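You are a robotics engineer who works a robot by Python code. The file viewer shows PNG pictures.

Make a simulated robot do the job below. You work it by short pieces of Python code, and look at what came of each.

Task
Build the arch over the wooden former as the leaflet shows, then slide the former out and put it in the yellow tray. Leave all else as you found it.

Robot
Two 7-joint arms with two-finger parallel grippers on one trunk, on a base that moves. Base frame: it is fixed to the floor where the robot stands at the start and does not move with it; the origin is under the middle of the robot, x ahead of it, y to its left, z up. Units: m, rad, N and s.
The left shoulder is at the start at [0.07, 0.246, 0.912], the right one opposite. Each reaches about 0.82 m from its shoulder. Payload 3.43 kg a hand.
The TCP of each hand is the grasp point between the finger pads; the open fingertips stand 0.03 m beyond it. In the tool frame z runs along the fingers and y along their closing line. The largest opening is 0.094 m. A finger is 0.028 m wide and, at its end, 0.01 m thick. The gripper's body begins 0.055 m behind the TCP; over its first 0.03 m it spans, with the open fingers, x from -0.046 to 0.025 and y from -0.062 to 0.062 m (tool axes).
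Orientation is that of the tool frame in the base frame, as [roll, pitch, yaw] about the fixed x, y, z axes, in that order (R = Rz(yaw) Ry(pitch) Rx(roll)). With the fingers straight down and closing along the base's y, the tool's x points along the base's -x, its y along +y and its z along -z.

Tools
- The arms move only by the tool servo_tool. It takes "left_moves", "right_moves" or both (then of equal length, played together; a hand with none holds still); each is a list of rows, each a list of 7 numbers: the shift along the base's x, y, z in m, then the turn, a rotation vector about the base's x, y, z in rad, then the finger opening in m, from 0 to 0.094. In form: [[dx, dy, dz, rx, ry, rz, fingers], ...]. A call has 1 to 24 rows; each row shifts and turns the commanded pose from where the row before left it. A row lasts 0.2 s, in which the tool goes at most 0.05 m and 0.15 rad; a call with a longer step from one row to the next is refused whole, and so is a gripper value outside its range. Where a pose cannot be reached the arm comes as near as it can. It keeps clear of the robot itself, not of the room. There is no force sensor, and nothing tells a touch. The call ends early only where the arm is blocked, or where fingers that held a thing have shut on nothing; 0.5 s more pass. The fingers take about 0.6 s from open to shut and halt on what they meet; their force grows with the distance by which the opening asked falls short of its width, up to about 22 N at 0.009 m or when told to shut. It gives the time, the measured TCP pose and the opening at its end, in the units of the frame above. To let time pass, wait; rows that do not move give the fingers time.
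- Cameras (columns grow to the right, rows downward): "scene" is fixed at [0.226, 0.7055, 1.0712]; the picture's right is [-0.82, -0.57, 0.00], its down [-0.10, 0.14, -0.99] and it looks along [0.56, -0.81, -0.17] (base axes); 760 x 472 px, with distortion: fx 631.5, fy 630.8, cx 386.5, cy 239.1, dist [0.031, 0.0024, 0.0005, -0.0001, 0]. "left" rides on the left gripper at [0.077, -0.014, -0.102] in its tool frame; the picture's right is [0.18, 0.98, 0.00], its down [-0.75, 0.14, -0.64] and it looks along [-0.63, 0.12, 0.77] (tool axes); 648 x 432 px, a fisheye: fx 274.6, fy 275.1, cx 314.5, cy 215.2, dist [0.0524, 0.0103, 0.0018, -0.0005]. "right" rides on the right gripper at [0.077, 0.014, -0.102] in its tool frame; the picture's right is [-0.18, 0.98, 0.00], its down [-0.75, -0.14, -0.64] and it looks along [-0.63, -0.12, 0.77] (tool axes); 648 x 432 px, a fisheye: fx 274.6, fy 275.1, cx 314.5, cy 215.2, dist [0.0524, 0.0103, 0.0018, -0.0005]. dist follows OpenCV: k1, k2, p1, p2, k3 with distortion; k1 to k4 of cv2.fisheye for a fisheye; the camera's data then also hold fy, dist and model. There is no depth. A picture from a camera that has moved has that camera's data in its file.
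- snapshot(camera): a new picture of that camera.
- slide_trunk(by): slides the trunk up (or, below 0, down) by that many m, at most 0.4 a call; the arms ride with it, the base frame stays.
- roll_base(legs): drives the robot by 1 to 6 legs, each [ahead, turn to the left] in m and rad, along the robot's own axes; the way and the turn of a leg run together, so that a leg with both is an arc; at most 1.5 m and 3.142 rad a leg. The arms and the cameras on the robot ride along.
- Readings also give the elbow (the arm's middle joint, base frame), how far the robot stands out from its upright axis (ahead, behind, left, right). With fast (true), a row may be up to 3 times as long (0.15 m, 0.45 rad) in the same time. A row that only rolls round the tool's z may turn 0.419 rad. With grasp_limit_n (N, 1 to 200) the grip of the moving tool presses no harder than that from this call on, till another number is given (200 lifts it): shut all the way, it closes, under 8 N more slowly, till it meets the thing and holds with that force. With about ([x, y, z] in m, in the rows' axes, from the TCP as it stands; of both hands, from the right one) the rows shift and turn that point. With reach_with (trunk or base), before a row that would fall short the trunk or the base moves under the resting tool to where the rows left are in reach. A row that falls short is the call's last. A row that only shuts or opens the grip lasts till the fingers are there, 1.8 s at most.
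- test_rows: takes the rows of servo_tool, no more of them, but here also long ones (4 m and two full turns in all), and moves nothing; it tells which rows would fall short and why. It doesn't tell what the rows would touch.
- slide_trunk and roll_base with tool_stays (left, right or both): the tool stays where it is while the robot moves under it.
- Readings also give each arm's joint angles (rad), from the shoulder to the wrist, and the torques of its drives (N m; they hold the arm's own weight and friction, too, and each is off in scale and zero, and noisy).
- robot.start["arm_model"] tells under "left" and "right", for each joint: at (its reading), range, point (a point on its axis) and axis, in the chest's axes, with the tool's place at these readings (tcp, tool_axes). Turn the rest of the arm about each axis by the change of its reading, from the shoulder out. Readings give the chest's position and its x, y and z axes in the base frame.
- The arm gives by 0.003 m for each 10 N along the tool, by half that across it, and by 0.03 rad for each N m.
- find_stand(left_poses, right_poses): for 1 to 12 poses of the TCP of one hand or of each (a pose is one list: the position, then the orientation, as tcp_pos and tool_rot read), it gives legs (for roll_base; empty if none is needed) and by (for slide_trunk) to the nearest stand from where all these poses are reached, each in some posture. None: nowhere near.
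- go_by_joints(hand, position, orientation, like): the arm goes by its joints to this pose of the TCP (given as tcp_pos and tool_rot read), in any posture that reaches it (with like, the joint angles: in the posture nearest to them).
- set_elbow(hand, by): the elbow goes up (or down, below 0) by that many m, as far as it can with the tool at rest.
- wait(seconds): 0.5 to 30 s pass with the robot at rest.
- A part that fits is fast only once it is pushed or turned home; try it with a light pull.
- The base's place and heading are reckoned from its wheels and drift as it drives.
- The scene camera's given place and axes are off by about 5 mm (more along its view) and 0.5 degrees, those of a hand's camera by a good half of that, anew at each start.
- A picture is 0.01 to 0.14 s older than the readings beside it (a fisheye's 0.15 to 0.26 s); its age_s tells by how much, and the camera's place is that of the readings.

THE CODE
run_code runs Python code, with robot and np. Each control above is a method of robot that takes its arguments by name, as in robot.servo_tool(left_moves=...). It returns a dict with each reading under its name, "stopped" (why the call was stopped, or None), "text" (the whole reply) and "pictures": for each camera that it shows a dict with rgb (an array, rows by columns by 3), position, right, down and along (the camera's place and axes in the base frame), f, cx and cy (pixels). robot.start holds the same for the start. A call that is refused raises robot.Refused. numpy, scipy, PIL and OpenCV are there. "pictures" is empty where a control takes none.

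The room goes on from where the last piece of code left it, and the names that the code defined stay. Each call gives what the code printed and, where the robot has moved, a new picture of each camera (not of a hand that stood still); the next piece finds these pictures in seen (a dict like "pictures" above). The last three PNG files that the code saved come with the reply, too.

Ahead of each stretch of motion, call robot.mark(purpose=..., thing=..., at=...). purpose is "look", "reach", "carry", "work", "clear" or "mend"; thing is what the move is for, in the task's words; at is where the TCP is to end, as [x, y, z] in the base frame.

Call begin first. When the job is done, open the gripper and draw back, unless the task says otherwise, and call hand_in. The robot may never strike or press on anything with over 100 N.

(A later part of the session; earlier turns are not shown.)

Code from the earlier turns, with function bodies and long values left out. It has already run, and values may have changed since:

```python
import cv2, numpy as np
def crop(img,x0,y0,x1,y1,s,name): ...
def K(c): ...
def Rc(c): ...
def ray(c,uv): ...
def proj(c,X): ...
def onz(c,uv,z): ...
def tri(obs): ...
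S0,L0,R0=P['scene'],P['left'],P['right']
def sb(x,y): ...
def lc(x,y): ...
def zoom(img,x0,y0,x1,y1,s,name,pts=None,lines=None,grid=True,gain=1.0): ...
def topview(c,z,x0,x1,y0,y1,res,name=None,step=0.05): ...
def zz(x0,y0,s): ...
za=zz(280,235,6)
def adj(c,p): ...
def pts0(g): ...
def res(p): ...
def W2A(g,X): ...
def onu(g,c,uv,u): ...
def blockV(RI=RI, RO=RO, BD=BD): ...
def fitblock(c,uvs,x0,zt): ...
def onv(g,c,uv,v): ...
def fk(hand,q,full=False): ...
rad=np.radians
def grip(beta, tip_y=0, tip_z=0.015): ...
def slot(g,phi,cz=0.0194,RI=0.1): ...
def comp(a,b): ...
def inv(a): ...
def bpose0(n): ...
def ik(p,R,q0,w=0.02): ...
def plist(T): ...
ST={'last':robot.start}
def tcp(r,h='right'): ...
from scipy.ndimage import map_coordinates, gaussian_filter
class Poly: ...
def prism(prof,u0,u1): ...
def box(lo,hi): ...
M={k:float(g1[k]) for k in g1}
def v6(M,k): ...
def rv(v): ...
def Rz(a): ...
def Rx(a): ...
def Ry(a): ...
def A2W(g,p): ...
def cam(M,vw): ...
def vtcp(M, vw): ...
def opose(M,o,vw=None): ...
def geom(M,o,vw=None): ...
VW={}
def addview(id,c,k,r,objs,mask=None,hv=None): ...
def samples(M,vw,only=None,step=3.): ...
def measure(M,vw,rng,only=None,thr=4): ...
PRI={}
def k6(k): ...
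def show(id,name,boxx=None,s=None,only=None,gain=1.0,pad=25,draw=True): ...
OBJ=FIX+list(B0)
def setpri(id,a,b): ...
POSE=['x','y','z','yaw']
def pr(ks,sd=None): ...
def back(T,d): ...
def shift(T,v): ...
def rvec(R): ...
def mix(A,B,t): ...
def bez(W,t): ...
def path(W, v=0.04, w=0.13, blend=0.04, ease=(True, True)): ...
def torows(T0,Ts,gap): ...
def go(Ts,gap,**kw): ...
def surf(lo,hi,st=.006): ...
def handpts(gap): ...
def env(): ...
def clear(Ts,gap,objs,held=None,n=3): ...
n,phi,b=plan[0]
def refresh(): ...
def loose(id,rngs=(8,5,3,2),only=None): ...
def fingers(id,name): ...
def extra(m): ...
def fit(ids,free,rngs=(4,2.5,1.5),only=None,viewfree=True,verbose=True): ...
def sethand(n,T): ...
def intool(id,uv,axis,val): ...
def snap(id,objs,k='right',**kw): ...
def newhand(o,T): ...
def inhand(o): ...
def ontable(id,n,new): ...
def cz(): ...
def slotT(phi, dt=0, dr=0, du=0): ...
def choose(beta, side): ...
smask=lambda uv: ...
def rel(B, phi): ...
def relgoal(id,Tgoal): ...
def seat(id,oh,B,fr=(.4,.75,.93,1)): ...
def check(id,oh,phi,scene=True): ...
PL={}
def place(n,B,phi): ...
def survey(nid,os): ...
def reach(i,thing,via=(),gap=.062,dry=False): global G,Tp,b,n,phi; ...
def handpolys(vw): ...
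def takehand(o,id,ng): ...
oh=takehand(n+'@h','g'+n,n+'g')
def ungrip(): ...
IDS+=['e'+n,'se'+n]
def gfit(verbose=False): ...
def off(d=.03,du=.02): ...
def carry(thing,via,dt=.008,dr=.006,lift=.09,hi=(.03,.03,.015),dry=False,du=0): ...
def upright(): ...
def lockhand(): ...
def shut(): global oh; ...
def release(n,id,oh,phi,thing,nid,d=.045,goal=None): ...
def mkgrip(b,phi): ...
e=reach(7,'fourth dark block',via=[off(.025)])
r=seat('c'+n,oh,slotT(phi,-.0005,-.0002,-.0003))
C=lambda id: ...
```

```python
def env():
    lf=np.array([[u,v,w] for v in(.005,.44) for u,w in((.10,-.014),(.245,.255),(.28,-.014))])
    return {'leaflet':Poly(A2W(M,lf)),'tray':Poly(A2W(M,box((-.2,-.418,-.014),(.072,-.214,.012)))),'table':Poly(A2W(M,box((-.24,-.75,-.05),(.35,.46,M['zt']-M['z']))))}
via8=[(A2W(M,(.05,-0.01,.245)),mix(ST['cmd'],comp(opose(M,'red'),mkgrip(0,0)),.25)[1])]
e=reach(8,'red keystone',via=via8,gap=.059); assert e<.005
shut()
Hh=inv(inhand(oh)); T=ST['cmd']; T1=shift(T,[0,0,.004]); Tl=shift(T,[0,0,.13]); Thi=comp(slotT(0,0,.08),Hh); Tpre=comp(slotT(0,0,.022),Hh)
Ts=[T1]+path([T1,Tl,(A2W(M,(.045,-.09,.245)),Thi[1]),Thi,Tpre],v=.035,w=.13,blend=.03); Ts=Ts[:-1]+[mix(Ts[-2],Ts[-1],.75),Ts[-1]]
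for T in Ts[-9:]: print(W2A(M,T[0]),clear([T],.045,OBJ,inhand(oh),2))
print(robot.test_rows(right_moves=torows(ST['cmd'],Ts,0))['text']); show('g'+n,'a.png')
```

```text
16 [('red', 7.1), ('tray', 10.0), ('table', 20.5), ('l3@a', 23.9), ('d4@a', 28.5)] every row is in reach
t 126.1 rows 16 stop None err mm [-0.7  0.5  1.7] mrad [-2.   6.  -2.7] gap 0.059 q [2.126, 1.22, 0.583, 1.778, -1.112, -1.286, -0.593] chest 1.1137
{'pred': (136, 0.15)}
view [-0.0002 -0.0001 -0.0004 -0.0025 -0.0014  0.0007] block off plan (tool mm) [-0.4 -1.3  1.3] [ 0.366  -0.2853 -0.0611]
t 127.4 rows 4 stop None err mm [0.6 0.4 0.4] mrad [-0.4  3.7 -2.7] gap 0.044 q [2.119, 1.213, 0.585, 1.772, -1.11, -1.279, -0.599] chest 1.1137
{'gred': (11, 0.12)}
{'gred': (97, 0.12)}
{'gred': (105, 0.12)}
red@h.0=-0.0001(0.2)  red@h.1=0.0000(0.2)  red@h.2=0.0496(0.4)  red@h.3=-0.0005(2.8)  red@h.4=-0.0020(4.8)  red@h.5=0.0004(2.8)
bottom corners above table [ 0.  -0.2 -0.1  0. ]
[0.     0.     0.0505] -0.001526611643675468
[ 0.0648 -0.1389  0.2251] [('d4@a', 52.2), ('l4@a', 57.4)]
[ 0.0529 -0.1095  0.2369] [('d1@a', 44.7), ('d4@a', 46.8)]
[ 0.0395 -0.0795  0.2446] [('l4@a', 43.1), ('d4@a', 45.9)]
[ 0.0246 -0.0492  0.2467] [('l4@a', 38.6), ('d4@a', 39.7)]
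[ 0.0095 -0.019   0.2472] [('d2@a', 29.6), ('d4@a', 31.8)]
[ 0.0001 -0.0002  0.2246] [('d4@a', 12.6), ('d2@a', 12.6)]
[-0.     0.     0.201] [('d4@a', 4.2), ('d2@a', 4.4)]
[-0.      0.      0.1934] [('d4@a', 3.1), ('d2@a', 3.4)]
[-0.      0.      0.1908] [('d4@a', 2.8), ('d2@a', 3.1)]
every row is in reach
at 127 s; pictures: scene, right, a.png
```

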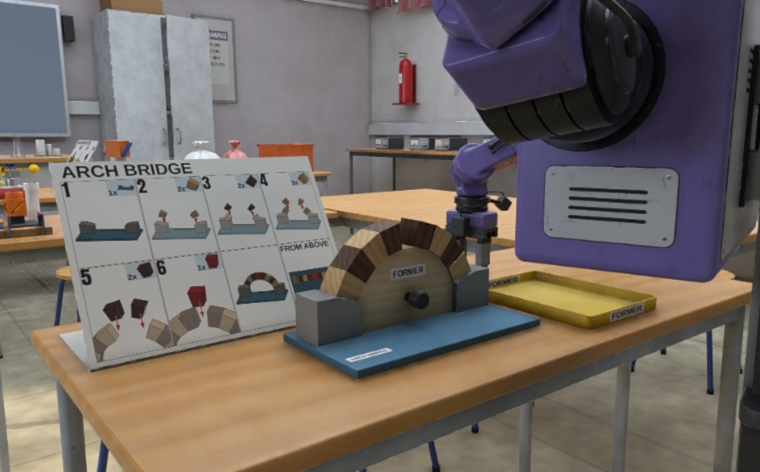

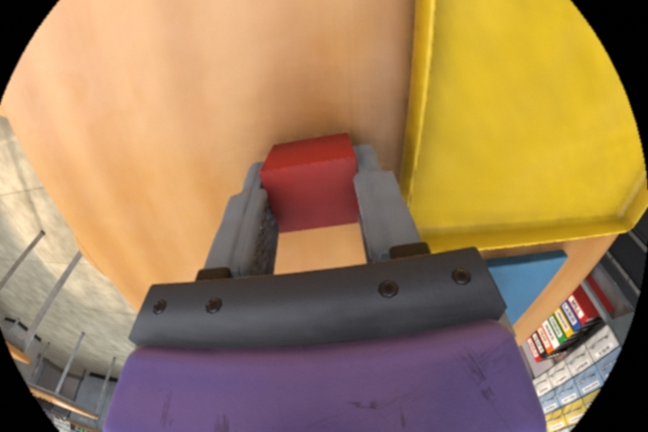

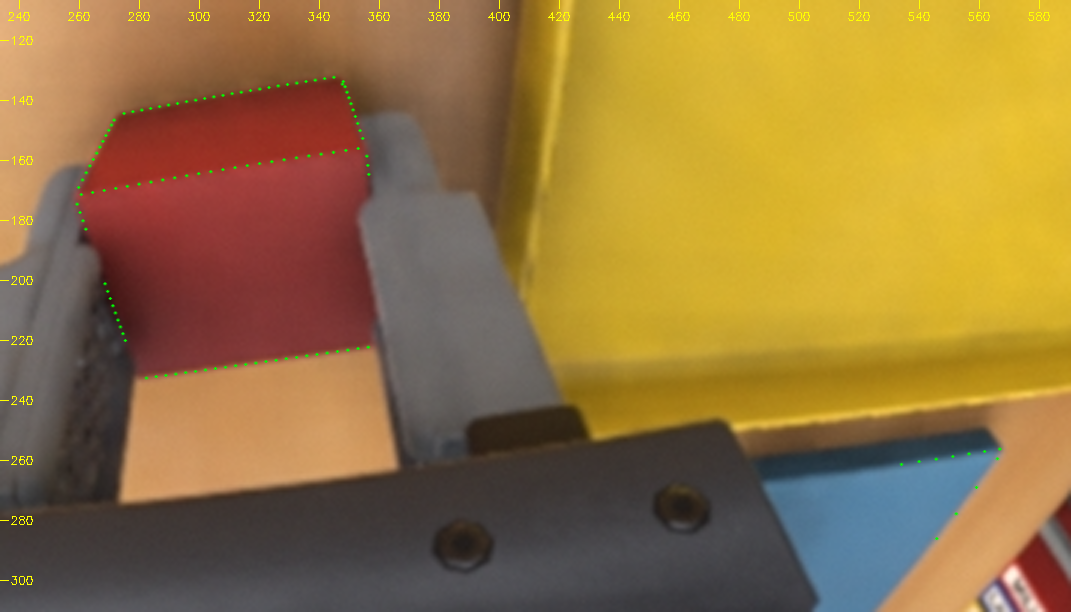

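```python
T=ST['cmd']; K_=lambda d:comp(slotT(0,0,d),Hh)
Ts=[T1]+path([T1,Tl,(A2W(M,(.045,-.09,.245)),Thi[1]),K_(.075),K_(.056)],v=.035,w=.13,blend=.03)+[K_(.046),K_(.038),K_(.033)]
print(len(Ts),clear(Ts[2:-3],.045,OBJ,inhand(oh),3))
robot.mark(purpose='carry',thing='red keystone',at=[float(x) for x in K_(0)[0]]); go(Ts,0.0); print(ST['last']['right_joint torques'])
check('c'+n,oh,phi); IDS.extend(['c'+n,'sc'+n]); sd=gfit(); rel(opose(M,oh,VW['c'+n]),phi)
show('c'+n,'a.png',[200,0,420,280]); show('sc'+n,'b.png',[340,170,460,270],gain=1.5)
```

```text
19 [('d4@a', 12.7), ('d2@a', 12.8), ('tray', 28.7)]
t 131.7 rows 19 stop None err mm [-1.8  0.2  0.1] mrad [0.3 1.1 4.1] gap 0.044 q [2.36, 0.529, 0.892, 1.997, -0.618, -1.37, 0.229] chest 1.1133
[10.87, 1.53, 7.9, -3.66, -0.24, -0.09, -0.08]
{'cred': (226, 0.15)}
{'cred': (313, 0.15), 'scred': (478, 0.16)}
view [-0.0007  0.0021 -0.0011  0.0005 -0.0007  0.0004] slip [-0.0001  0.      0.0002 -0.0001  0.0008 -0.0001]
du -0.6 dy 0.3 dr 35.2 rot [-0.07  0.12  0.22] joint gaps (in,in,out,out) [5.1 5.2 5.1 5.3]
x=0.7569(0.2)  y=-0.1037(0.2)  z=0.7732(0.2)  yaw=-0.3008(0.6)  vi=0.0951(0.2)  hi=0.0511(0.2)  fR=0.0989(0.2)  fc=0.0206(0.3)  fu=0.0001(0.1)  fv=0.0000(0.2)  zt=0.7596(0.2)  RI=0.0993(0.1)  RO=0.1408(0.1)
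l1@a du -0.9 dy 0.3 dr 0.6 rot [-0.4   0.   -0.16] joint gaps (in,in,out,out) [0.5 0.3 0.7 0.6]
l2@a du 1.3 dy -0.3 dr 0.2 rot [ 0.03  0.27 -0.02] joint gaps (in,in,out,out) [0.3 0.3 0.3 0.3]
d1@a du 0.3 dy -1.0 dr -0.2 rot [-1.8  -0.83  0.04] joint gaps (in,in,out,out) [-1.  -0.9  0.3  0.4]
d3@a du 0.2 dy -0.1 dr 0.0 rot [-0.16  0.19  0.03] joint gaps (in,in,out,out) [ 0.1  0.1  0.  -0. ]
l4@a du -0.5 dy 0.0 dr 0.0 rot [-0.76 -0.01 -0.07] joint gaps (in,in,out,out) [0.1 0.  0.6 0.6]
l3@a du 0.8 dy 0.0 dr 0.1 rot [-0.08 -0.03  0.03] joint gaps (in,in,out,out) [-0.  -0.  -0.1 -0.1]
d4@a du -0.4 dy 0.2 dr -0.2 rot [-0.23  0.08 -0.03] joint gaps (in,in,out,out) [0.2 0.2 0.4 0.4]
d2@a du 0.1 dy 0.1 dr -0.1 rot [ 0.21 -0.11 -0.05] joint gaps (in,in,out,out) [-0.1 -0.   0.1  0.1]
du -0.6 dy 0.3 dr 35.1 rot [-0.04  0.13  0.22] joint gaps (in,in,out,out) [5.1 5.3 5.2 5.3]
at 132 s; pictures: scene, right, a.png, b.png
```

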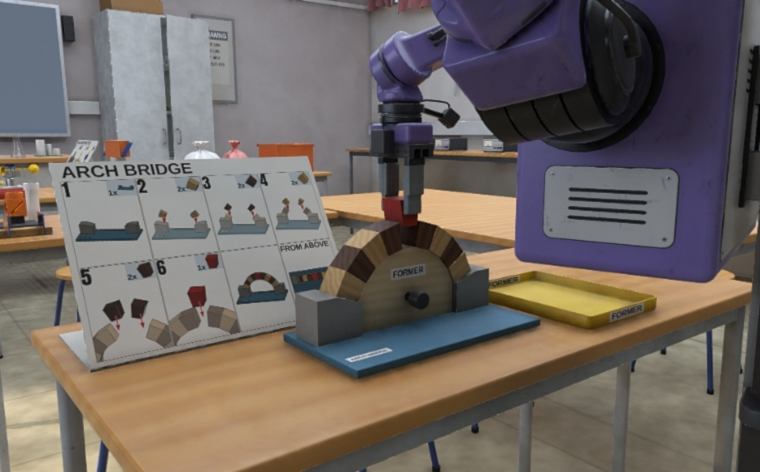

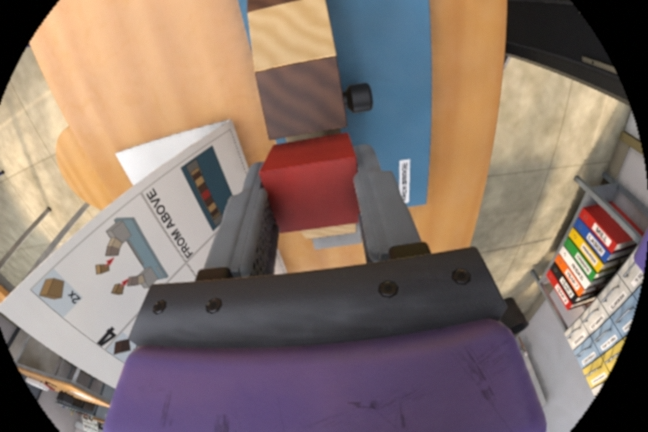

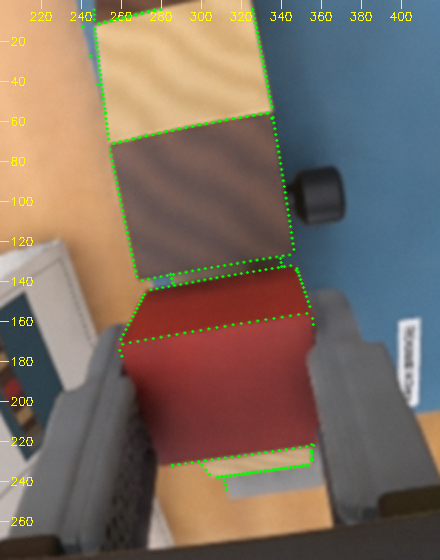

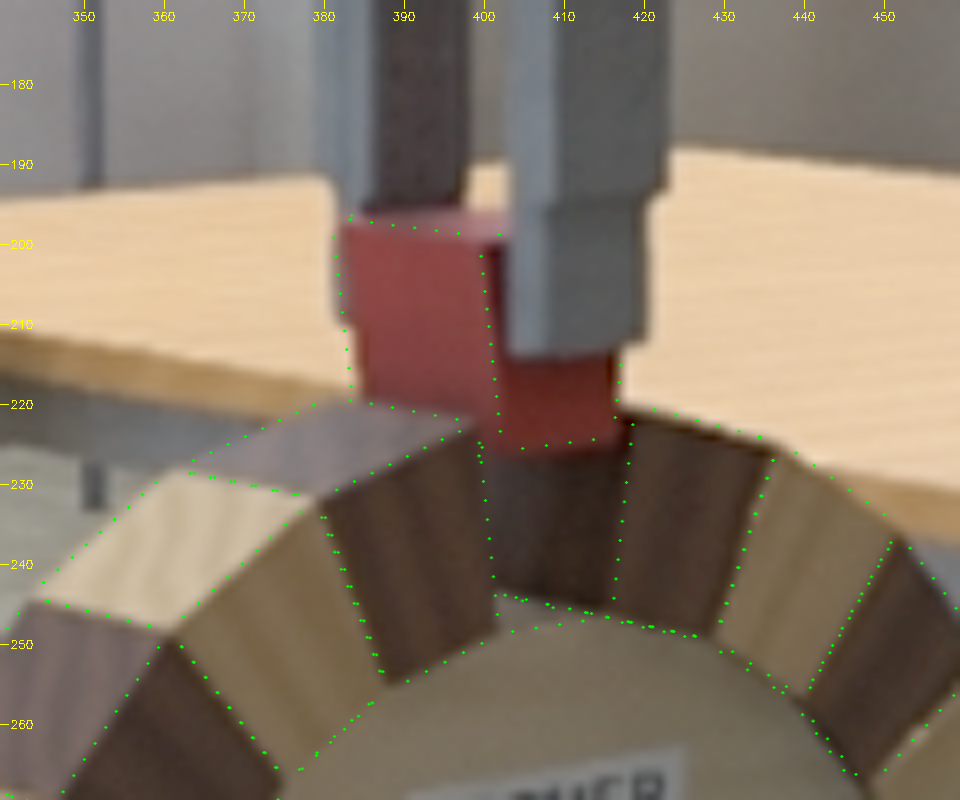

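```python
lockhand(); r=seat('c'+n,oh,comp(slotT(0,0,.0003,-.0003),(np.array([0,.0001,0]),np.eye(3))),fr=(.2,.5,.75,.89,.96,1)); print(r['right_joint torques'])
check('e'+n,oh,phi); show('e'+n,'a.png',[200,0,420,280],draw=False,gain=1.5); show('se'+n,'b.png',[340,180,460,280],gain=1.5,draw=False)
```

```text
t 133.2 rows 6 stop None err mm [-1.6 -0.5  1.3] mrad [1.9 1.6 2.9] gap 0.044 q [2.29, 0.52, 0.871, 2.011, -0.723, -1.293, 0.243] chest 1.1124
[10.32, 1.6, 7.37, -2.79, -0.26, -0.11, -0.12]
{'ered': (217, 0.3)}
{'ered': (269, 0.3), 'sered': (449, 0.15)}
view [-0.0003  0.0012  0.0006 -0.0005 -0.0012 -0.0005] slip [-0.0002 -0.0001  0.0001 -0.0006  0.0014  0.0005]
du -0.7 dy 0.9 dr -0.2 rot [-0.02  0.08 -0.05] joint gaps (in,in,out,out) [0.9 0.8 0.9 0.9]
at 133 s; pictures: scene, right, a.png, b.png
```

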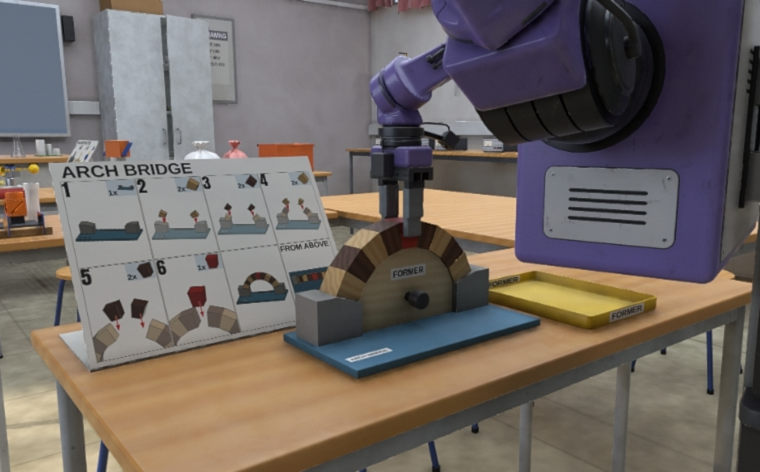

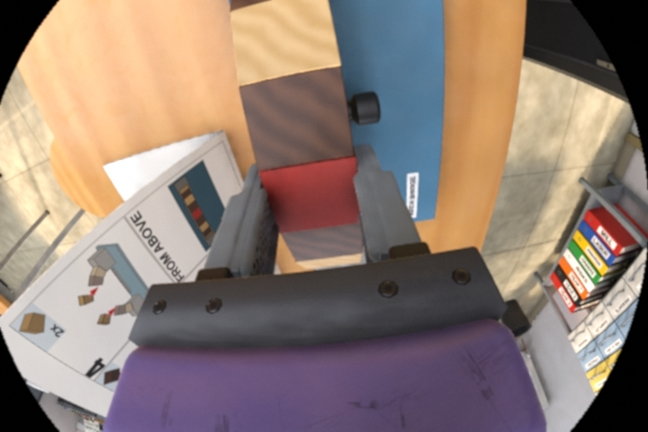

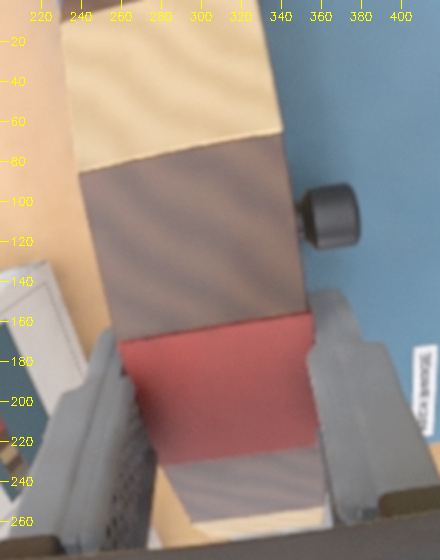

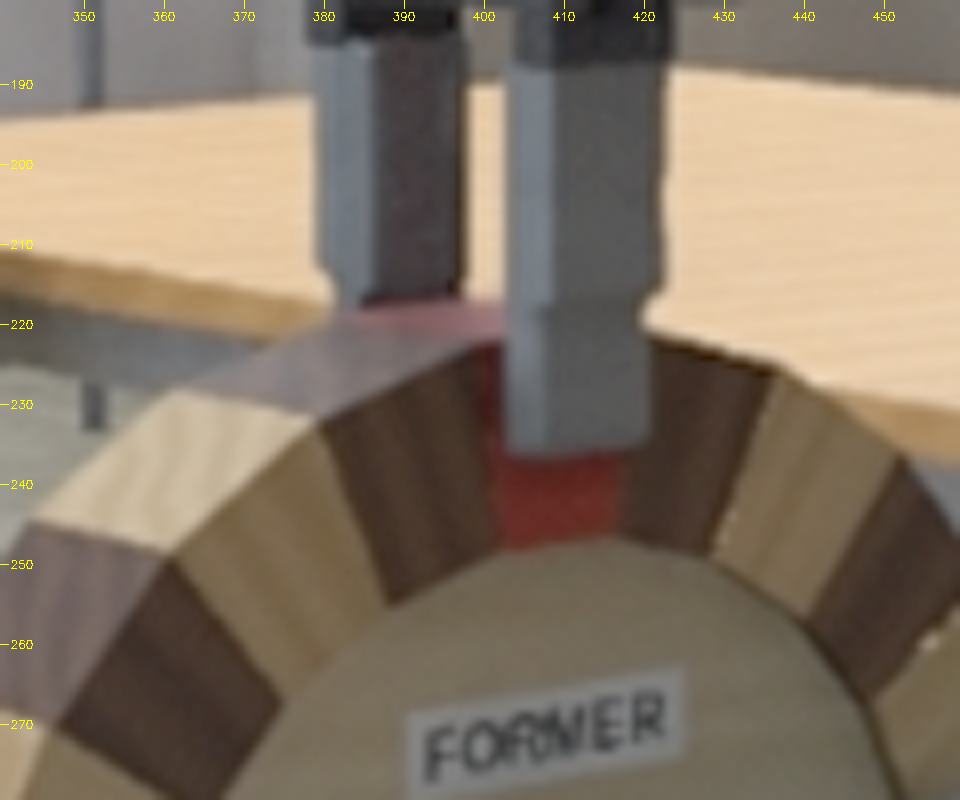

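```python
old={o:v6(M,o) for o in PL}
release(n,'e'+n,oh,phi,'red keystone','f'+n,d=.055)
def resurvey(ids):
    for o in PL:
        for i in range(6): PRI['%s.%d'%(o,i)]=(M['%s.%d'%(o,i)],.001 if i<3 else .01)
    fit(ids,sum([k6(o) for o in PL],[])+['fu','fv','fyaw']*('former' in VW[ids[0]]['objs']),rngs=(3,2,1.5))
    for o in sorted(PL,key=PL.get): print('%-6s'%o,end=' '); rel(opose(M,o),PL[o])
    pr(['fu','fv','fyaw'])
resurvey(['f'+n,'sf'+n])
show('f'+n,'a.png',[220,0,400,240],s=5,draw=False,gain=1.3); show('sf'+n,'b.png',[290,200,500,330],gain=1.5,draw=False)
```

```text
t 135.4 rows 6 stop None err mm [-0.5 -0.4  1. ] mrad [ 2.3 -0.6  3. ] gap 0.0622 q [2.389, 0.545, 0.918, 1.986, -0.569, -1.426, 0.237] chest 1.1124
{'fred': (357, 0.22)}
{'fred': (437, 0.22), 'sfred': (479, 0.15)}
red@a du -1.0 dy 0.3 dr 0.3 rot [-0.33  0.01 -0.22] joint gaps (in,in,out,out) [0.4 0.2 0.6 0.5]
{'fred': (434, 0.15), 'sfred': (483, 0.15)}
l1@a   du -1.0 dy 0.4 dr 0.9 rot [-0.42  0.03 -0.2 ] joint gaps (in,in,out,out) [0.7 0.5 1.  0.8]
d1@a   du 0.5 dy -1.6 dr 0.5 rot [-1.48 -0.88 -0.02] joint gaps (in,in,out,out) [-1.5 -1.4 -0.4 -0.3]
l4@a   du -0.3 dy -0.3 dr 1.0 rot [-1.   -0.23 -0.21] joint gaps (in,in,out,out) [-0.1 -0.2  0.6  0.5]
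d4@a   du -0.1 dy 0.0 dr 0.1 rot [-0.22  0.08 -0.05] joint gaps (in,in,out,out) [0.1 0.  0.2 0.2]
red@a  du -0.8 dy 0.1 dr 0.4 rot [-0.24 -0.01 -0.22] joint gaps (in,in,out,out) [0.3 0.1 0.4 0.3]
d2@a   du 0.1 dy 0.3 dr 0.1 rot [ 0.05 -0.04 -0.09] joint gaps (in,in,out,out) [-0.3 -0.2 -0.3 -0.2]
l3@a   du 0.8 dy 0.0 dr 0.2 rot [-0.08 -0.04 -0.  ] joint gaps (in,in,out,out) [ 0.  0. -0. -0.]
d3@a   du 0.2 dy -0.1 dr 0.1 rot [-0.2   0.18  0.01] joint gaps (in,in,out,out) [ 0.1  0.1  0.  -0. ]
l2@a   du 1.7 dy -0.3 dr 0.0 rot [0.11 0.29 0.05] joint gaps (in,in,out,out) [0.3 0.2 0.4 0.3]
fu=-0.0005  fv=0.0007  fyaw=-0.0026
at 135 s; pictures: scene, right, a.png, b.png
```

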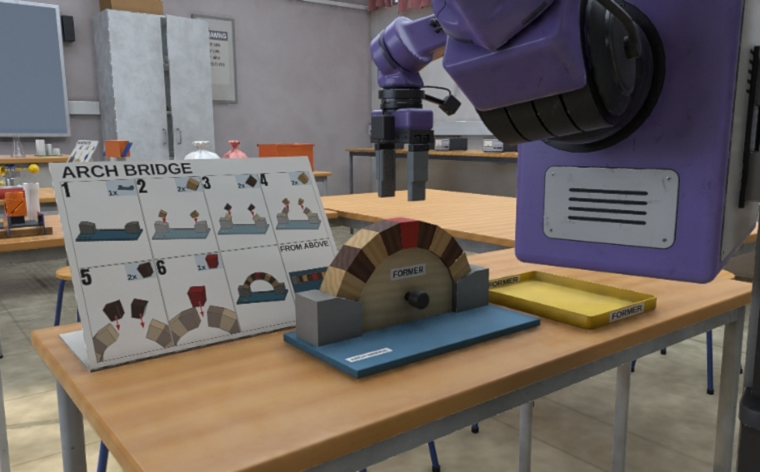

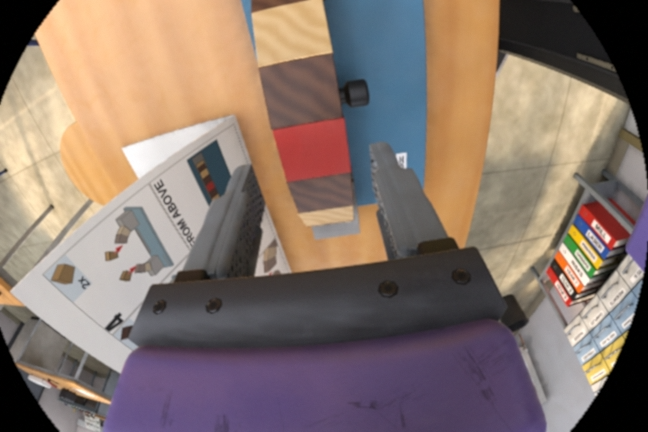

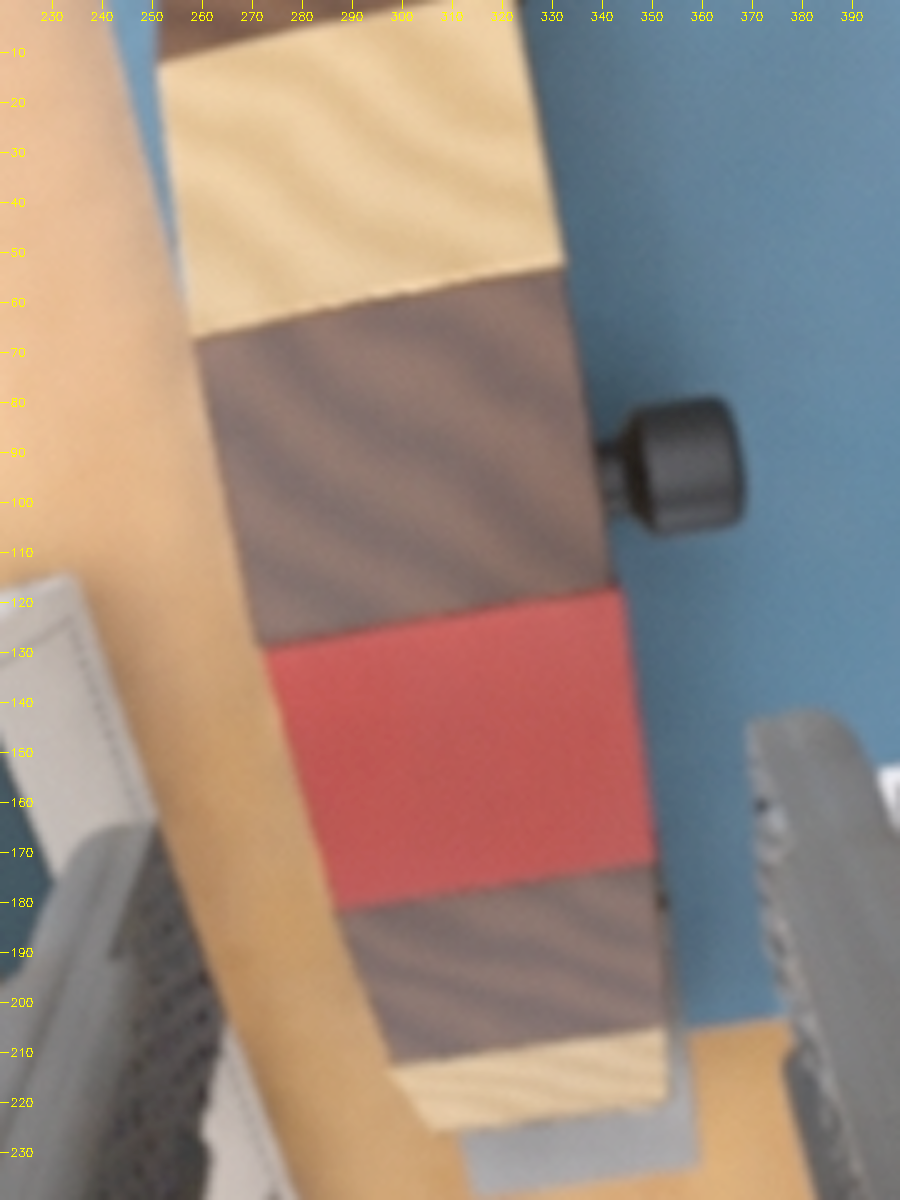

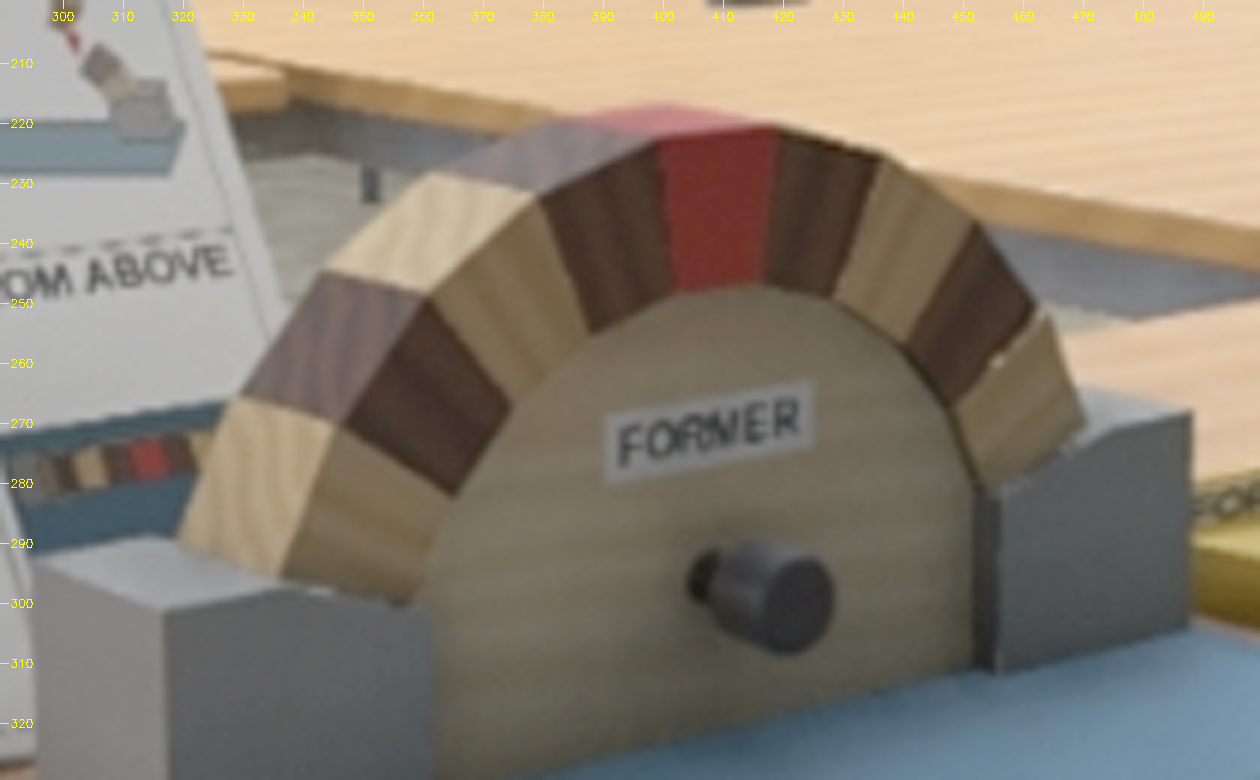

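```python
def onw(c,uv,w): return W2A(M,onz(c,np.array(uv,float),M['z']+w))
z1=zz(200,0,3); z2=zz(220,0,5)
for id,zf_,pp in[('fd2',z1,[(470,225),(478,306),(505,263),(440,268),(418,249),(422,294)]),('fl3',z1,[(460,96),(464,186),(505,138),(425,143),(405,127),(408,175)]),('fred',z2,[(680,399),(692,536),(744,463),(632,472)])]:
    print(id,np.array([onw(C(id),zf_(*p),M['kz'])[:2] for p in pp]).round(4).tolist())
print(W2A(M,tri([(C('s0'),za(853,393)),(C('fl3'),z1(503,138)),(C('fred'),z2(742,463))])[0]),M['kz'])
KN=np.array([-.0435,0,.0425])
def Tknob(tilt,du=0,dv=0,dw=0,yaw=0,up=True):
    R=Rz(M['yaw']+yaw)@Ry(-tilt)@(np.diag([1,-1,-1.]) if up else np.diag([-1,1,-1.])); return A2W(M,KN+[du,dv,dw])-.02*R[:,2],R
for tl in(40,45,50): print(tl,clear([Tknob(rad(tl)),back(Tknob(rad(tl)),.03)],.045,OBJ,n=4))
q0=np.array(ST['last']['right_joint angles'])
for bx in(.13,.08):
    ch=np.array([bx,0,1.113]); q=q0.copy(); Tc=shift(ST['cmd'],[bx-.328,0,0]); print(bx)
    for nm,T in[('pre',back(Tknob(rad(42)),.05)),('knob',Tknob(rad(42))),('half',Tknob(rad(42),-.045)),('out',Tknob(rad(42),-.09)),('tray0',Tknob(rad(42),-.04,-.315,0)),('tray45',Tknob(rad(42),-.04,-.345,-.01,rad(45))),('tray-45',Tknob(rad(42),-.04,-.285,-.01,rad(-45)))]:
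        for t in np.linspace(0,1,6)[1:]: X=mix(Tc,T,t); q,e1,e2=ik(X[0]-ch,X[1],q)
        Tc=T; a,b_,pp,ax=fk('right',q,True); print(' ',nm,np.round(q,2),'%.4f %.3f'%(e1,e2),'elbow',np.round(pp[3]+ch,2),'wrist',np.round(pp[5]+ch,2))
```

```text
fd2 [[-0.0476, -0.0131], [-0.0461, 0.0141], [-0.0572, 0.0011], [-0.0355, -0.0003], [-0.0293, -0.0077], [-0.0282, 0.0074]]
fl3 [[-0.046, -0.0138], [-0.0433, 0.0133], [-0.0576, 0.0004], [-0.0336, -0.0012], [-0.0285, -0.0069], [-0.0271, 0.0076]]
fred [[-0.046, -0.014], [-0.0451, 0.0152], [-0.0575, 0.001], [-0.0345, -0.0004]]
[-0.0563  0.0011  0.0435] 0.042230902576049306
40 [('former', 5.7), ('d2@a', 25.7), ('d4@a', 25.8), ('plate', 25.8)]
45 [('former', 5.9), ('plate', 25.5), ('d2@a', 29.5), ('d4@a', 29.6)]
50 [('former', 6.2), ('plate', 25.3), ('l4@a', 35.3), ('d3@a', 35.6)]
0.13
  pre [ 2.02  0.22  0.82  1.87 -1.71 -1.32 -0.63] 0.0000 0.000 elbow [ 0.47 -0.29  1.22] wrist [ 0.55 -0.04  1.01]
  knob [ 1.91  0.2   0.78  1.73 -1.8  -1.24 -0.69] 0.0000 0.000 elbow [ 0.48 -0.28  1.19] wrist [ 0.58 -0.05  0.97]
  half [ 1.94  0.18  0.78  1.86 -1.79 -1.32 -0.54] 0.0000 0.000 elbow [ 0.48 -0.28  1.2 ] wrist [ 0.54 -0.04  0.97]
  out [ 1.97  0.13  0.8   1.97 -1.75 -1.41 -0.39] 0.0000 0.000 elbow [ 0.48 -0.26  1.21] wrist [ 0.5  -0.02  0.97]
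  tray0 [ 2.58  0.87 -0.17  2.34 -2.63 -0.87 -0.65] 0.0000 0.000 elbow [ 0.32 -0.47  1.25] wrist [ 0.45 -0.34  0.97]
  tray45 [ 2.94  1.08 -0.61  2.07 -2.4   0.16 -2.37] 0.0001 0.001 elbow [ 0.25 -0.51  1.23] wrist [ 0.45 -0.47  0.96]
  tray-45 [ 2.94  2.54 -0.18  2.29 -2.65 -2.04 -1.06] 0.0348 0.165 elbow [ 0.18 -0.41  0.87] wrist [ 0.47 -0.26  0.95]
0.08
  pre [ 1.96  0.2   0.83  1.68 -1.7  -1.24 -0.8 ] 0.0000 0.000 elbow [ 0.42 -0.28  1.2 ] wrist [ 0.55 -0.04  1.01]
  knob [ 1.84  0.17  0.8   1.52 -1.78 -1.15 -0.87] 0.0000 0.000 elbow [ 0.43 -0.28  1.17] wrist [ 0.58 -0.05  0.97]
  half [ 1.89  0.17  0.8   1.67 -1.78 -1.24 -0.71] 0.0000 0.000 elbow [ 0.43 -0.27  1.18] wrist [ 0.54 -0.04  0.97]
  out [ 1.92  0.14  0.8   1.8  -1.76 -1.32 -0.56] 0.0000 0.000 elbow [ 0.43 -0.27  1.19] wrist [ 0.5  -0.02  0.97]
  tray0 [ 2.45  0.98  0.06  2.18 -2.46 -0.86 -0.91] 0.0000 0.000 elbow [ 0.28 -0.49  1.22] wrist [ 0.45 -0.34  0.97]
  tray45 [ 2.69  1.1  -0.31  1.93 -2.83  0.16 -1.87] 0.0000 0.000 elbow [ 0.23 -0.51  1.21] wrist [ 0.45 -0.47  0.96]
  tray-45 [ 2.07  0.61  0.49  1.92 -1.61 -1.45 -0.25] 0.0000 0.000 elbow [ 0.38 -0.4   1.21] wrist [ 0.53 -0.23  0.96]
at 135 s; pictures: none, as the robot has not moved
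```

```python
KN=np.array([-.0455,.0005,.043]); TL=rad(43)
robot.mark(purpose='reach',thing='former',at=[float(x) for x in Tknob(TL)[0]])
r=robot.roll_base(legs=[[-0.24,0.0]]); ST['last']=r; print(r['stopped'],r['robot x, y, heading'],r['right_tcp_pos'],r['right_joint angles'])
Mold=dict(M)
vw=snap('k0',OBJ); ST['cmd']=vw['T']
show('k0','a.png')
```

```text
None [0.0862, -0.0024, 0.003] [0.5128, -0.1026, 0.998] [2.388, 0.543, 0.918, 1.986, -0.567, -1.426, 0.237]
at 138 s; pictures: scene, right, left, a.png
```

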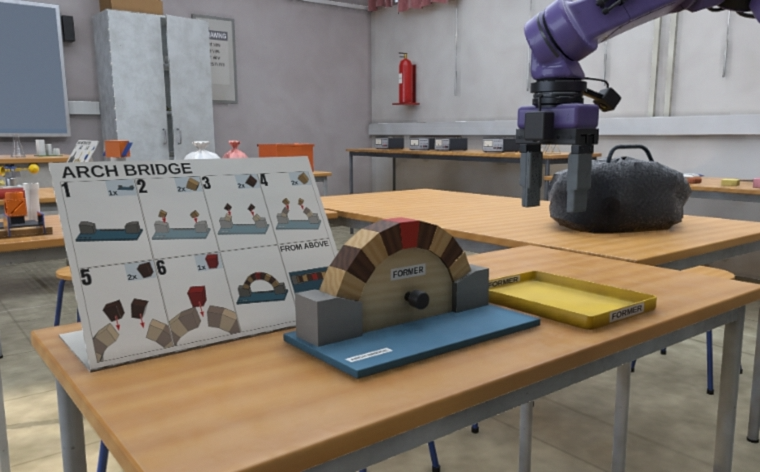

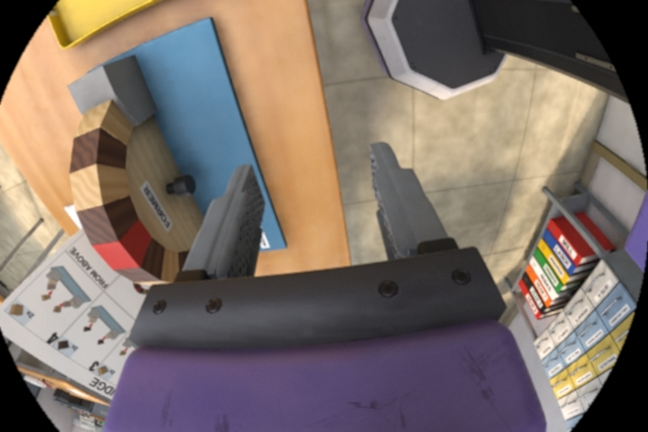

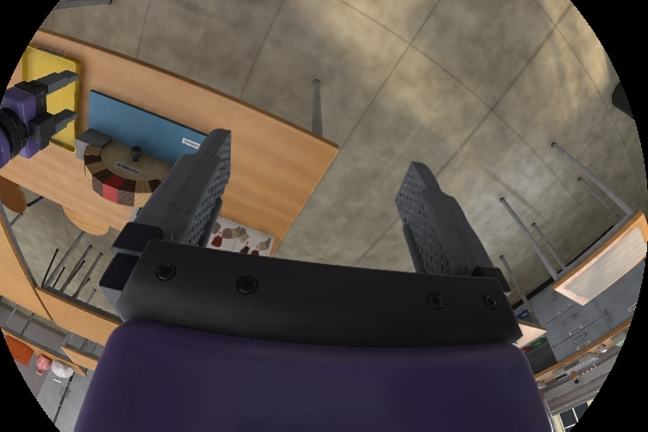

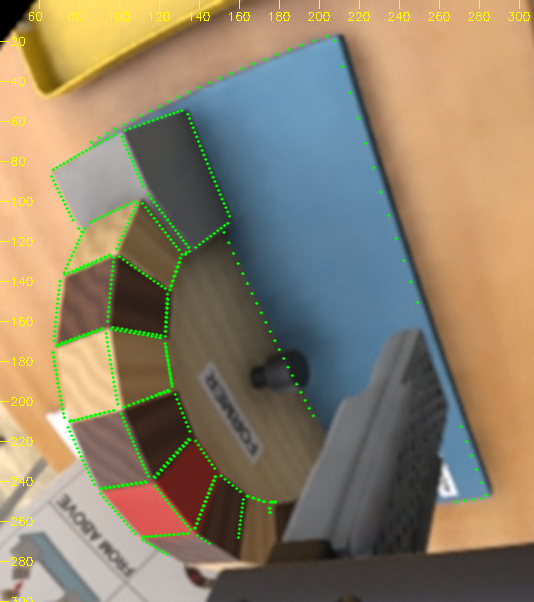

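```python
def reloc(ids):
    a=(A2W(M,[0,0,0]),Rz(M['yaw'])); c=cam(M,VW['s0']); Cs=(c['position'],Rc(c).T)
    for id in ids: setpri(id,.0007,.0015)
    fit(ids,POSE,rngs=(3,2,1.5),only=[o for o in OBJ if o!='former']); pr(POSE)
    Cn=comp(comp((A2W(M,[0,0,0]),Rz(M['yaw'])),inv(a)),Cs); v=np.r_[Rc(S0)@(Cn[0]-S0['position']),rvec(Cn[1].T@Rc(S0).T)]
    for i in range(6): M['scene.%d'%i]=v[i]
PRI['z']=(M['z'],.0003); PRI['yaw']=(M['yaw'],.005)
reloc(['k0']); snap('sk0',OBJ,'scene'); resurvey(['k0','sk0'])
Tk=Tknob(TL); Ts=path([ST['cmd'],back(Tk,.09),back(Tk,.035)],v=.03,w=.13)
print(len(Ts),clear(Ts,.062,OBJ,n=4),robot.test_rows(right_moves=torows(ST['cmd'],Ts+[Tk,Tknob(TL,-.045),Tknob(TL,-.09)],.045))['text'])
r=go(Ts,np.linspace(.062,.042,len(Ts))); snap('k1',OBJ); loose('k1'); print(v6(M,'k1')); reloc(['k0','k1']); show('k1','a.png')
```

```text
{'k0': (420, 0.23)}
x=0.7540  y=-0.1017  z=0.7733  yaw=-0.2991
{'k0': (443, 0.16), 'sk0': (479, 0.13)}
l1@a   du -0.8 dy 0.4 dr 1.4 rot [-0.55 -0.06 -0.43] joint gaps (in,in,out,out) [0.8 0.5 1.2 0.9]
d1@a   du 0.6 dy -1.3 dr 0.2 rot [-1.3  -0.68 -0.14] joint gaps (in,in,out,out) [-1.2 -1.2 -0.3 -0.3]
l4@a   du -0.4 dy -0.5 dr 0.4 rot [-0.92 -0.3  -0.39] joint gaps (in,in,out,out) [-0.3 -0.6  0.4  0.1]
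d4@a   du -0.1 dy 0.3 dr -0.1 rot [-0.07 -0.02 -0.01] joint gaps (in,in,out,out) [0.3 0.2 0.3 0.3]
red@a  du -0.8 dy 0.1 dr 0.3 rot [-0.18 -0.05 -0.09] joint gaps (in,in,out,out) [0.2 0.1 0.3 0.3]
d2@a   du -0.2 dy 0.2 dr 0.2 rot [-0.07 -0.18 -0.24] joint gaps (in,in,out,out) [-0.3 -0.1 -0.4 -0.1]
l3@a   du 0.7 dy -0.1 dr 0.1 rot [-0.1  -0.11 -0.02] joint gaps (in,in,out,out) [ 0.1  0.1 -0.   0. ]
d3@a   du 0.2 dy -0.1 dr 0.1 rot [-0.13  0.19 -0.01] joint gaps (in,in,out,out) [0.1 0.1 0.  0. ]
l2@a   du 1.6 dy -0.3 dr 0.2 rot [0.1  0.23 0.09] joint gaps (in,in,out,out) [0.3 0.2 0.4 0.3]
fu=0.0001  fv=0.0003  fyaw=-0.0042
16 [('former', 32.2), ('l3@a', 32.7), ('d1@a', 32.9), ('l4@a', 32.9)] every row is in reach
t 141.2 rows 16 stop None err mm [ 1.  -1.2 -1.9] mrad [-0.1  3.7 -6. ] gap 0.043 q [1.906, 0.209, 0.84, 1.67, -1.754, -1.276, -0.759] chest 1.1135
{'k1': (874, 0.28)}
[-0.0013  0.0011 -0.001   0.0029 -0.0033 -0.0031]
{'k0': (416, 0.17), 'k1': (802, 0.28)}
x=0.7544  y=-0.1026  z=0.7732  yaw=-0.2975
at 141 s; pictures: scene, right, a.png
```

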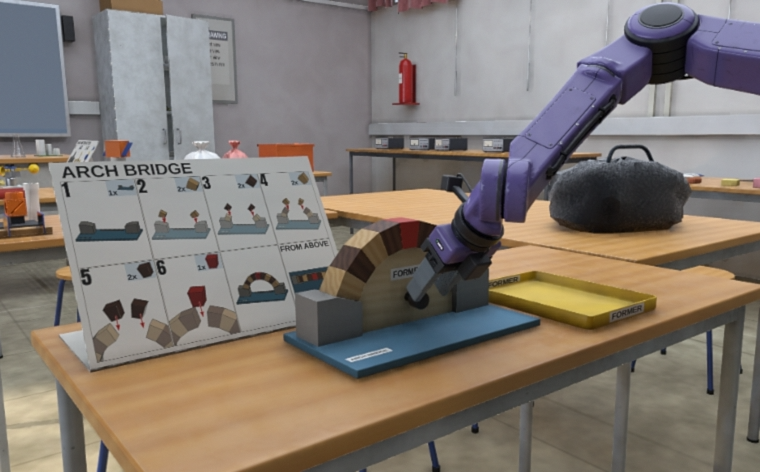

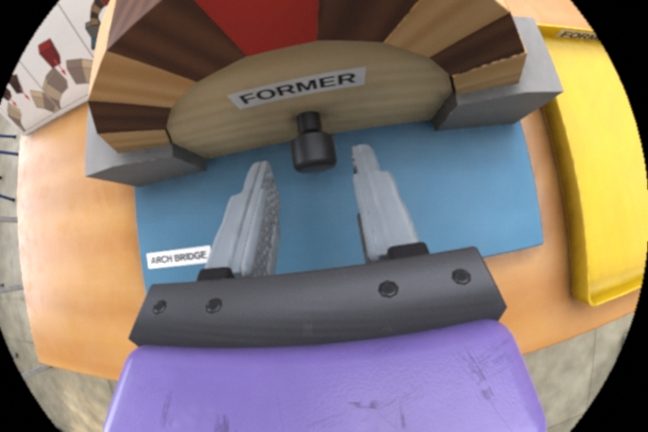

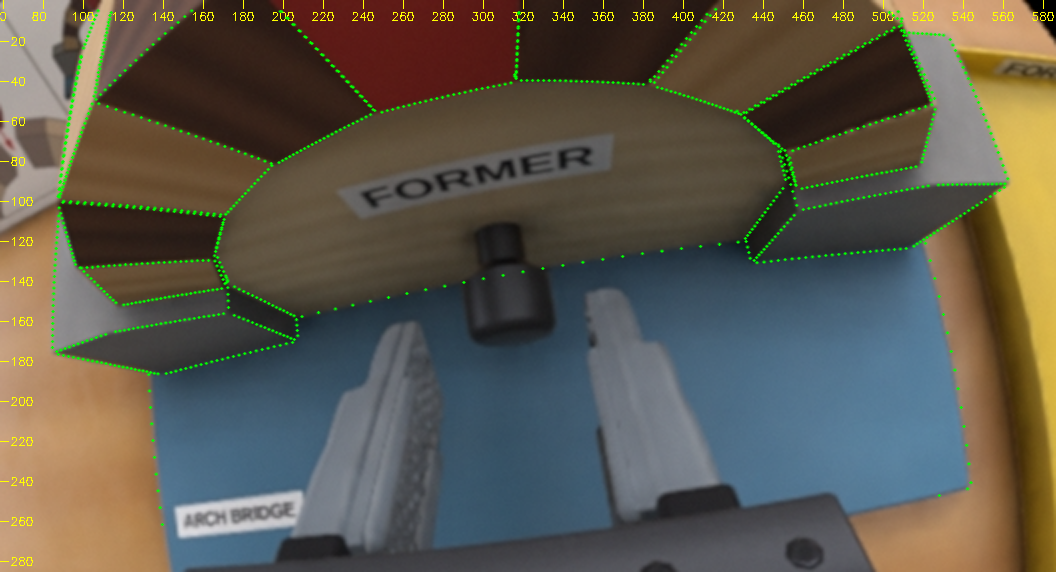

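```python
setpri('k1',.001,.002); resurvey(['k1','k0','sk0']); print(v6(M,'k1'))
def toolrel(id):
    p,R=vtcp(M,VW[id]); Rn=Tknob(TL)[1]; k=W2A(M,p+.02*R[:,2]); print('grip point',np.round(k*1e3,1),'turn (u,v,w) mrad',np.round(Rz(-M['yaw'])@rvec(R@Rn.T)*1e3,1)); return k
def knobside(id,u0=None):
    # silhouette sides of the knob head, as tool y and arch v
    vw=VW[id]; c=cam(M,vw); p,R=vtcp(M,vw); out=[]; u0=KN[0]+M['fu'] if u0 is None else u0
    for du in(-.005,-.002,.001,.004):
        row=[]
        for s in(1,-1):
            vs=KN[1]+s*np.arange(.009,.0185,.0001); X=A2W(M,np.c_[np.full_like(vs,u0+du),vs,np.full_like(vs,KN[2])]); q=proj(c,X)
            b_=map_coordinates(vw['img'][...,2]+vw['img'][...,1],[q[:,1],q[:,0]],order=1); g=gaussian_filter(np.gradient(b_),4); row.append(X[g.argmax()])
        row=np.array(row); out.append([W2A(M,row.mean(0))[1],(row.mean(0)-p)@R[:,1],np.linalg.norm(row[0]-row[1])])
    print('knob v, tool y, width (mm)',np.round(np.array(out)*1e3,1).tolist()); return np.median(out,0)
toolrel('k1'); kk=knobside('k1'); KN[1]=kk[0]
Tg=relgoal('k1',Tknob(TL)); C0=ST['cmd']; r=go([mix(C0,Tg,t) for t in(.25,.6,.85,.97,1)],.042)
snap('k2',OBJ); loose('k2',rngs=(5,3,2)); setpri('k2',.001,.002); fit(['k2'],[],rngs=(2,1.5)); toolrel('k2'); kk=knobside('k2'); print(r['right_joint torques'])
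fingers('k2','a.png')
```

```text
{'k1': (895, 0.12), 'k0': (451, 0.17), 'sk0': (480, 0.13)}
l1@a   du -0.6 dy 0.1 dr 1.3 rot [-0.66 -0.28 -0.83] joint gaps (in,in,out,out) [ 0.6 -0.   1.1  0.5]
d1@a   du 0.0 dy -1.0 dr 0.3 rot [-0.95 -0.56 -0.1 ] joint gaps (in,in,out,out) [-0.9 -0.9 -0.2 -0.2]
l4@a   du -0.3 dy -0.5 dr 0.1 rot [-0.74 -0.45 -0.95] joint gaps (in,in,out,out) [-0.1 -0.7  0.5 -0.2]
d4@a   du -0.2 dy 0.1 dr -0.0 rot [-0.07 -0.12  0.08] joint gaps (in,in,out,out) [0.1 0.2 0.1 0.2]
red@a  du -0.9 dy -0.0 dr 0.4 rot [-0.2  -0.17 -0.02] joint gaps (in,in,out,out) [0.  0.  0.2 0.2]
d2@a   du -0.0 dy -0.2 dr -0.1 rot [-0.19 -0.25 -0.68] joint gaps (in,in,out,out) [-0.1  0.4 -0.3  0.3]
l3@a   du 0.6 dy 0.1 dr 0.1 rot [ 0.23 -0.28 -0.51] joint gaps (in,in,out,out) [-0.3  0.1 -0.1  0.3]
d3@a   du 0.6 dy -0.3 dr 0.0 rot [-0.26 -0.02  0.02] joint gaps (in,in,out,out) [0.3 0.3 0.1 0.1]
l2@a   du 1.3 dy -0.2 dr 0.5 rot [0.08 0.27 0.16] joint gaps (in,in,out,out) [0.4 0.2 0.4 0.3]
fu=0.0001  fv=0.0004  fyaw=-0.0013
[-0.0001  0.0004 -0.0007  0.0022 -0.0014 -0.001 ]
grip point [-70.    0.3  67.3] turn (u,v,w) mrad [-2.7  5.4 -7.7]
knob v, tool y, width (mm) [[0.5, -0.3, 27.3], [0.4, -0.3, 27.4], [0.4, -0.3, 27.4], [0.4, -0.3, 27.2]]
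t 142.5 rows 5 stop None err mm [ 2.  -0.2 -0.8] mrad [ 2.5  3.4 -8.8] gap 0.043 q [1.84, 0.19, 0.812, 1.56, -1.815, -1.196, -0.808] chest 1.1135
{'k2': (867, 0.19)}
{'k2': (861, 0.19)}
grip point [-45.3   0.5  42.4] turn (u,v,w) mrad [ 5.3 -0.7 -1.8]
knob v, tool y, width (mm) [[0.2, 0.4, 27.3], [0.1, 0.5, 26.9], [0.1, 0.4, 27.2], [0.1, 0.4, 27.0]]
[13.63, 1.59, 7.63, -2.95, -0.74, -0.58, -0.14]
at 143 s; pictures: scene, right, a.png
```

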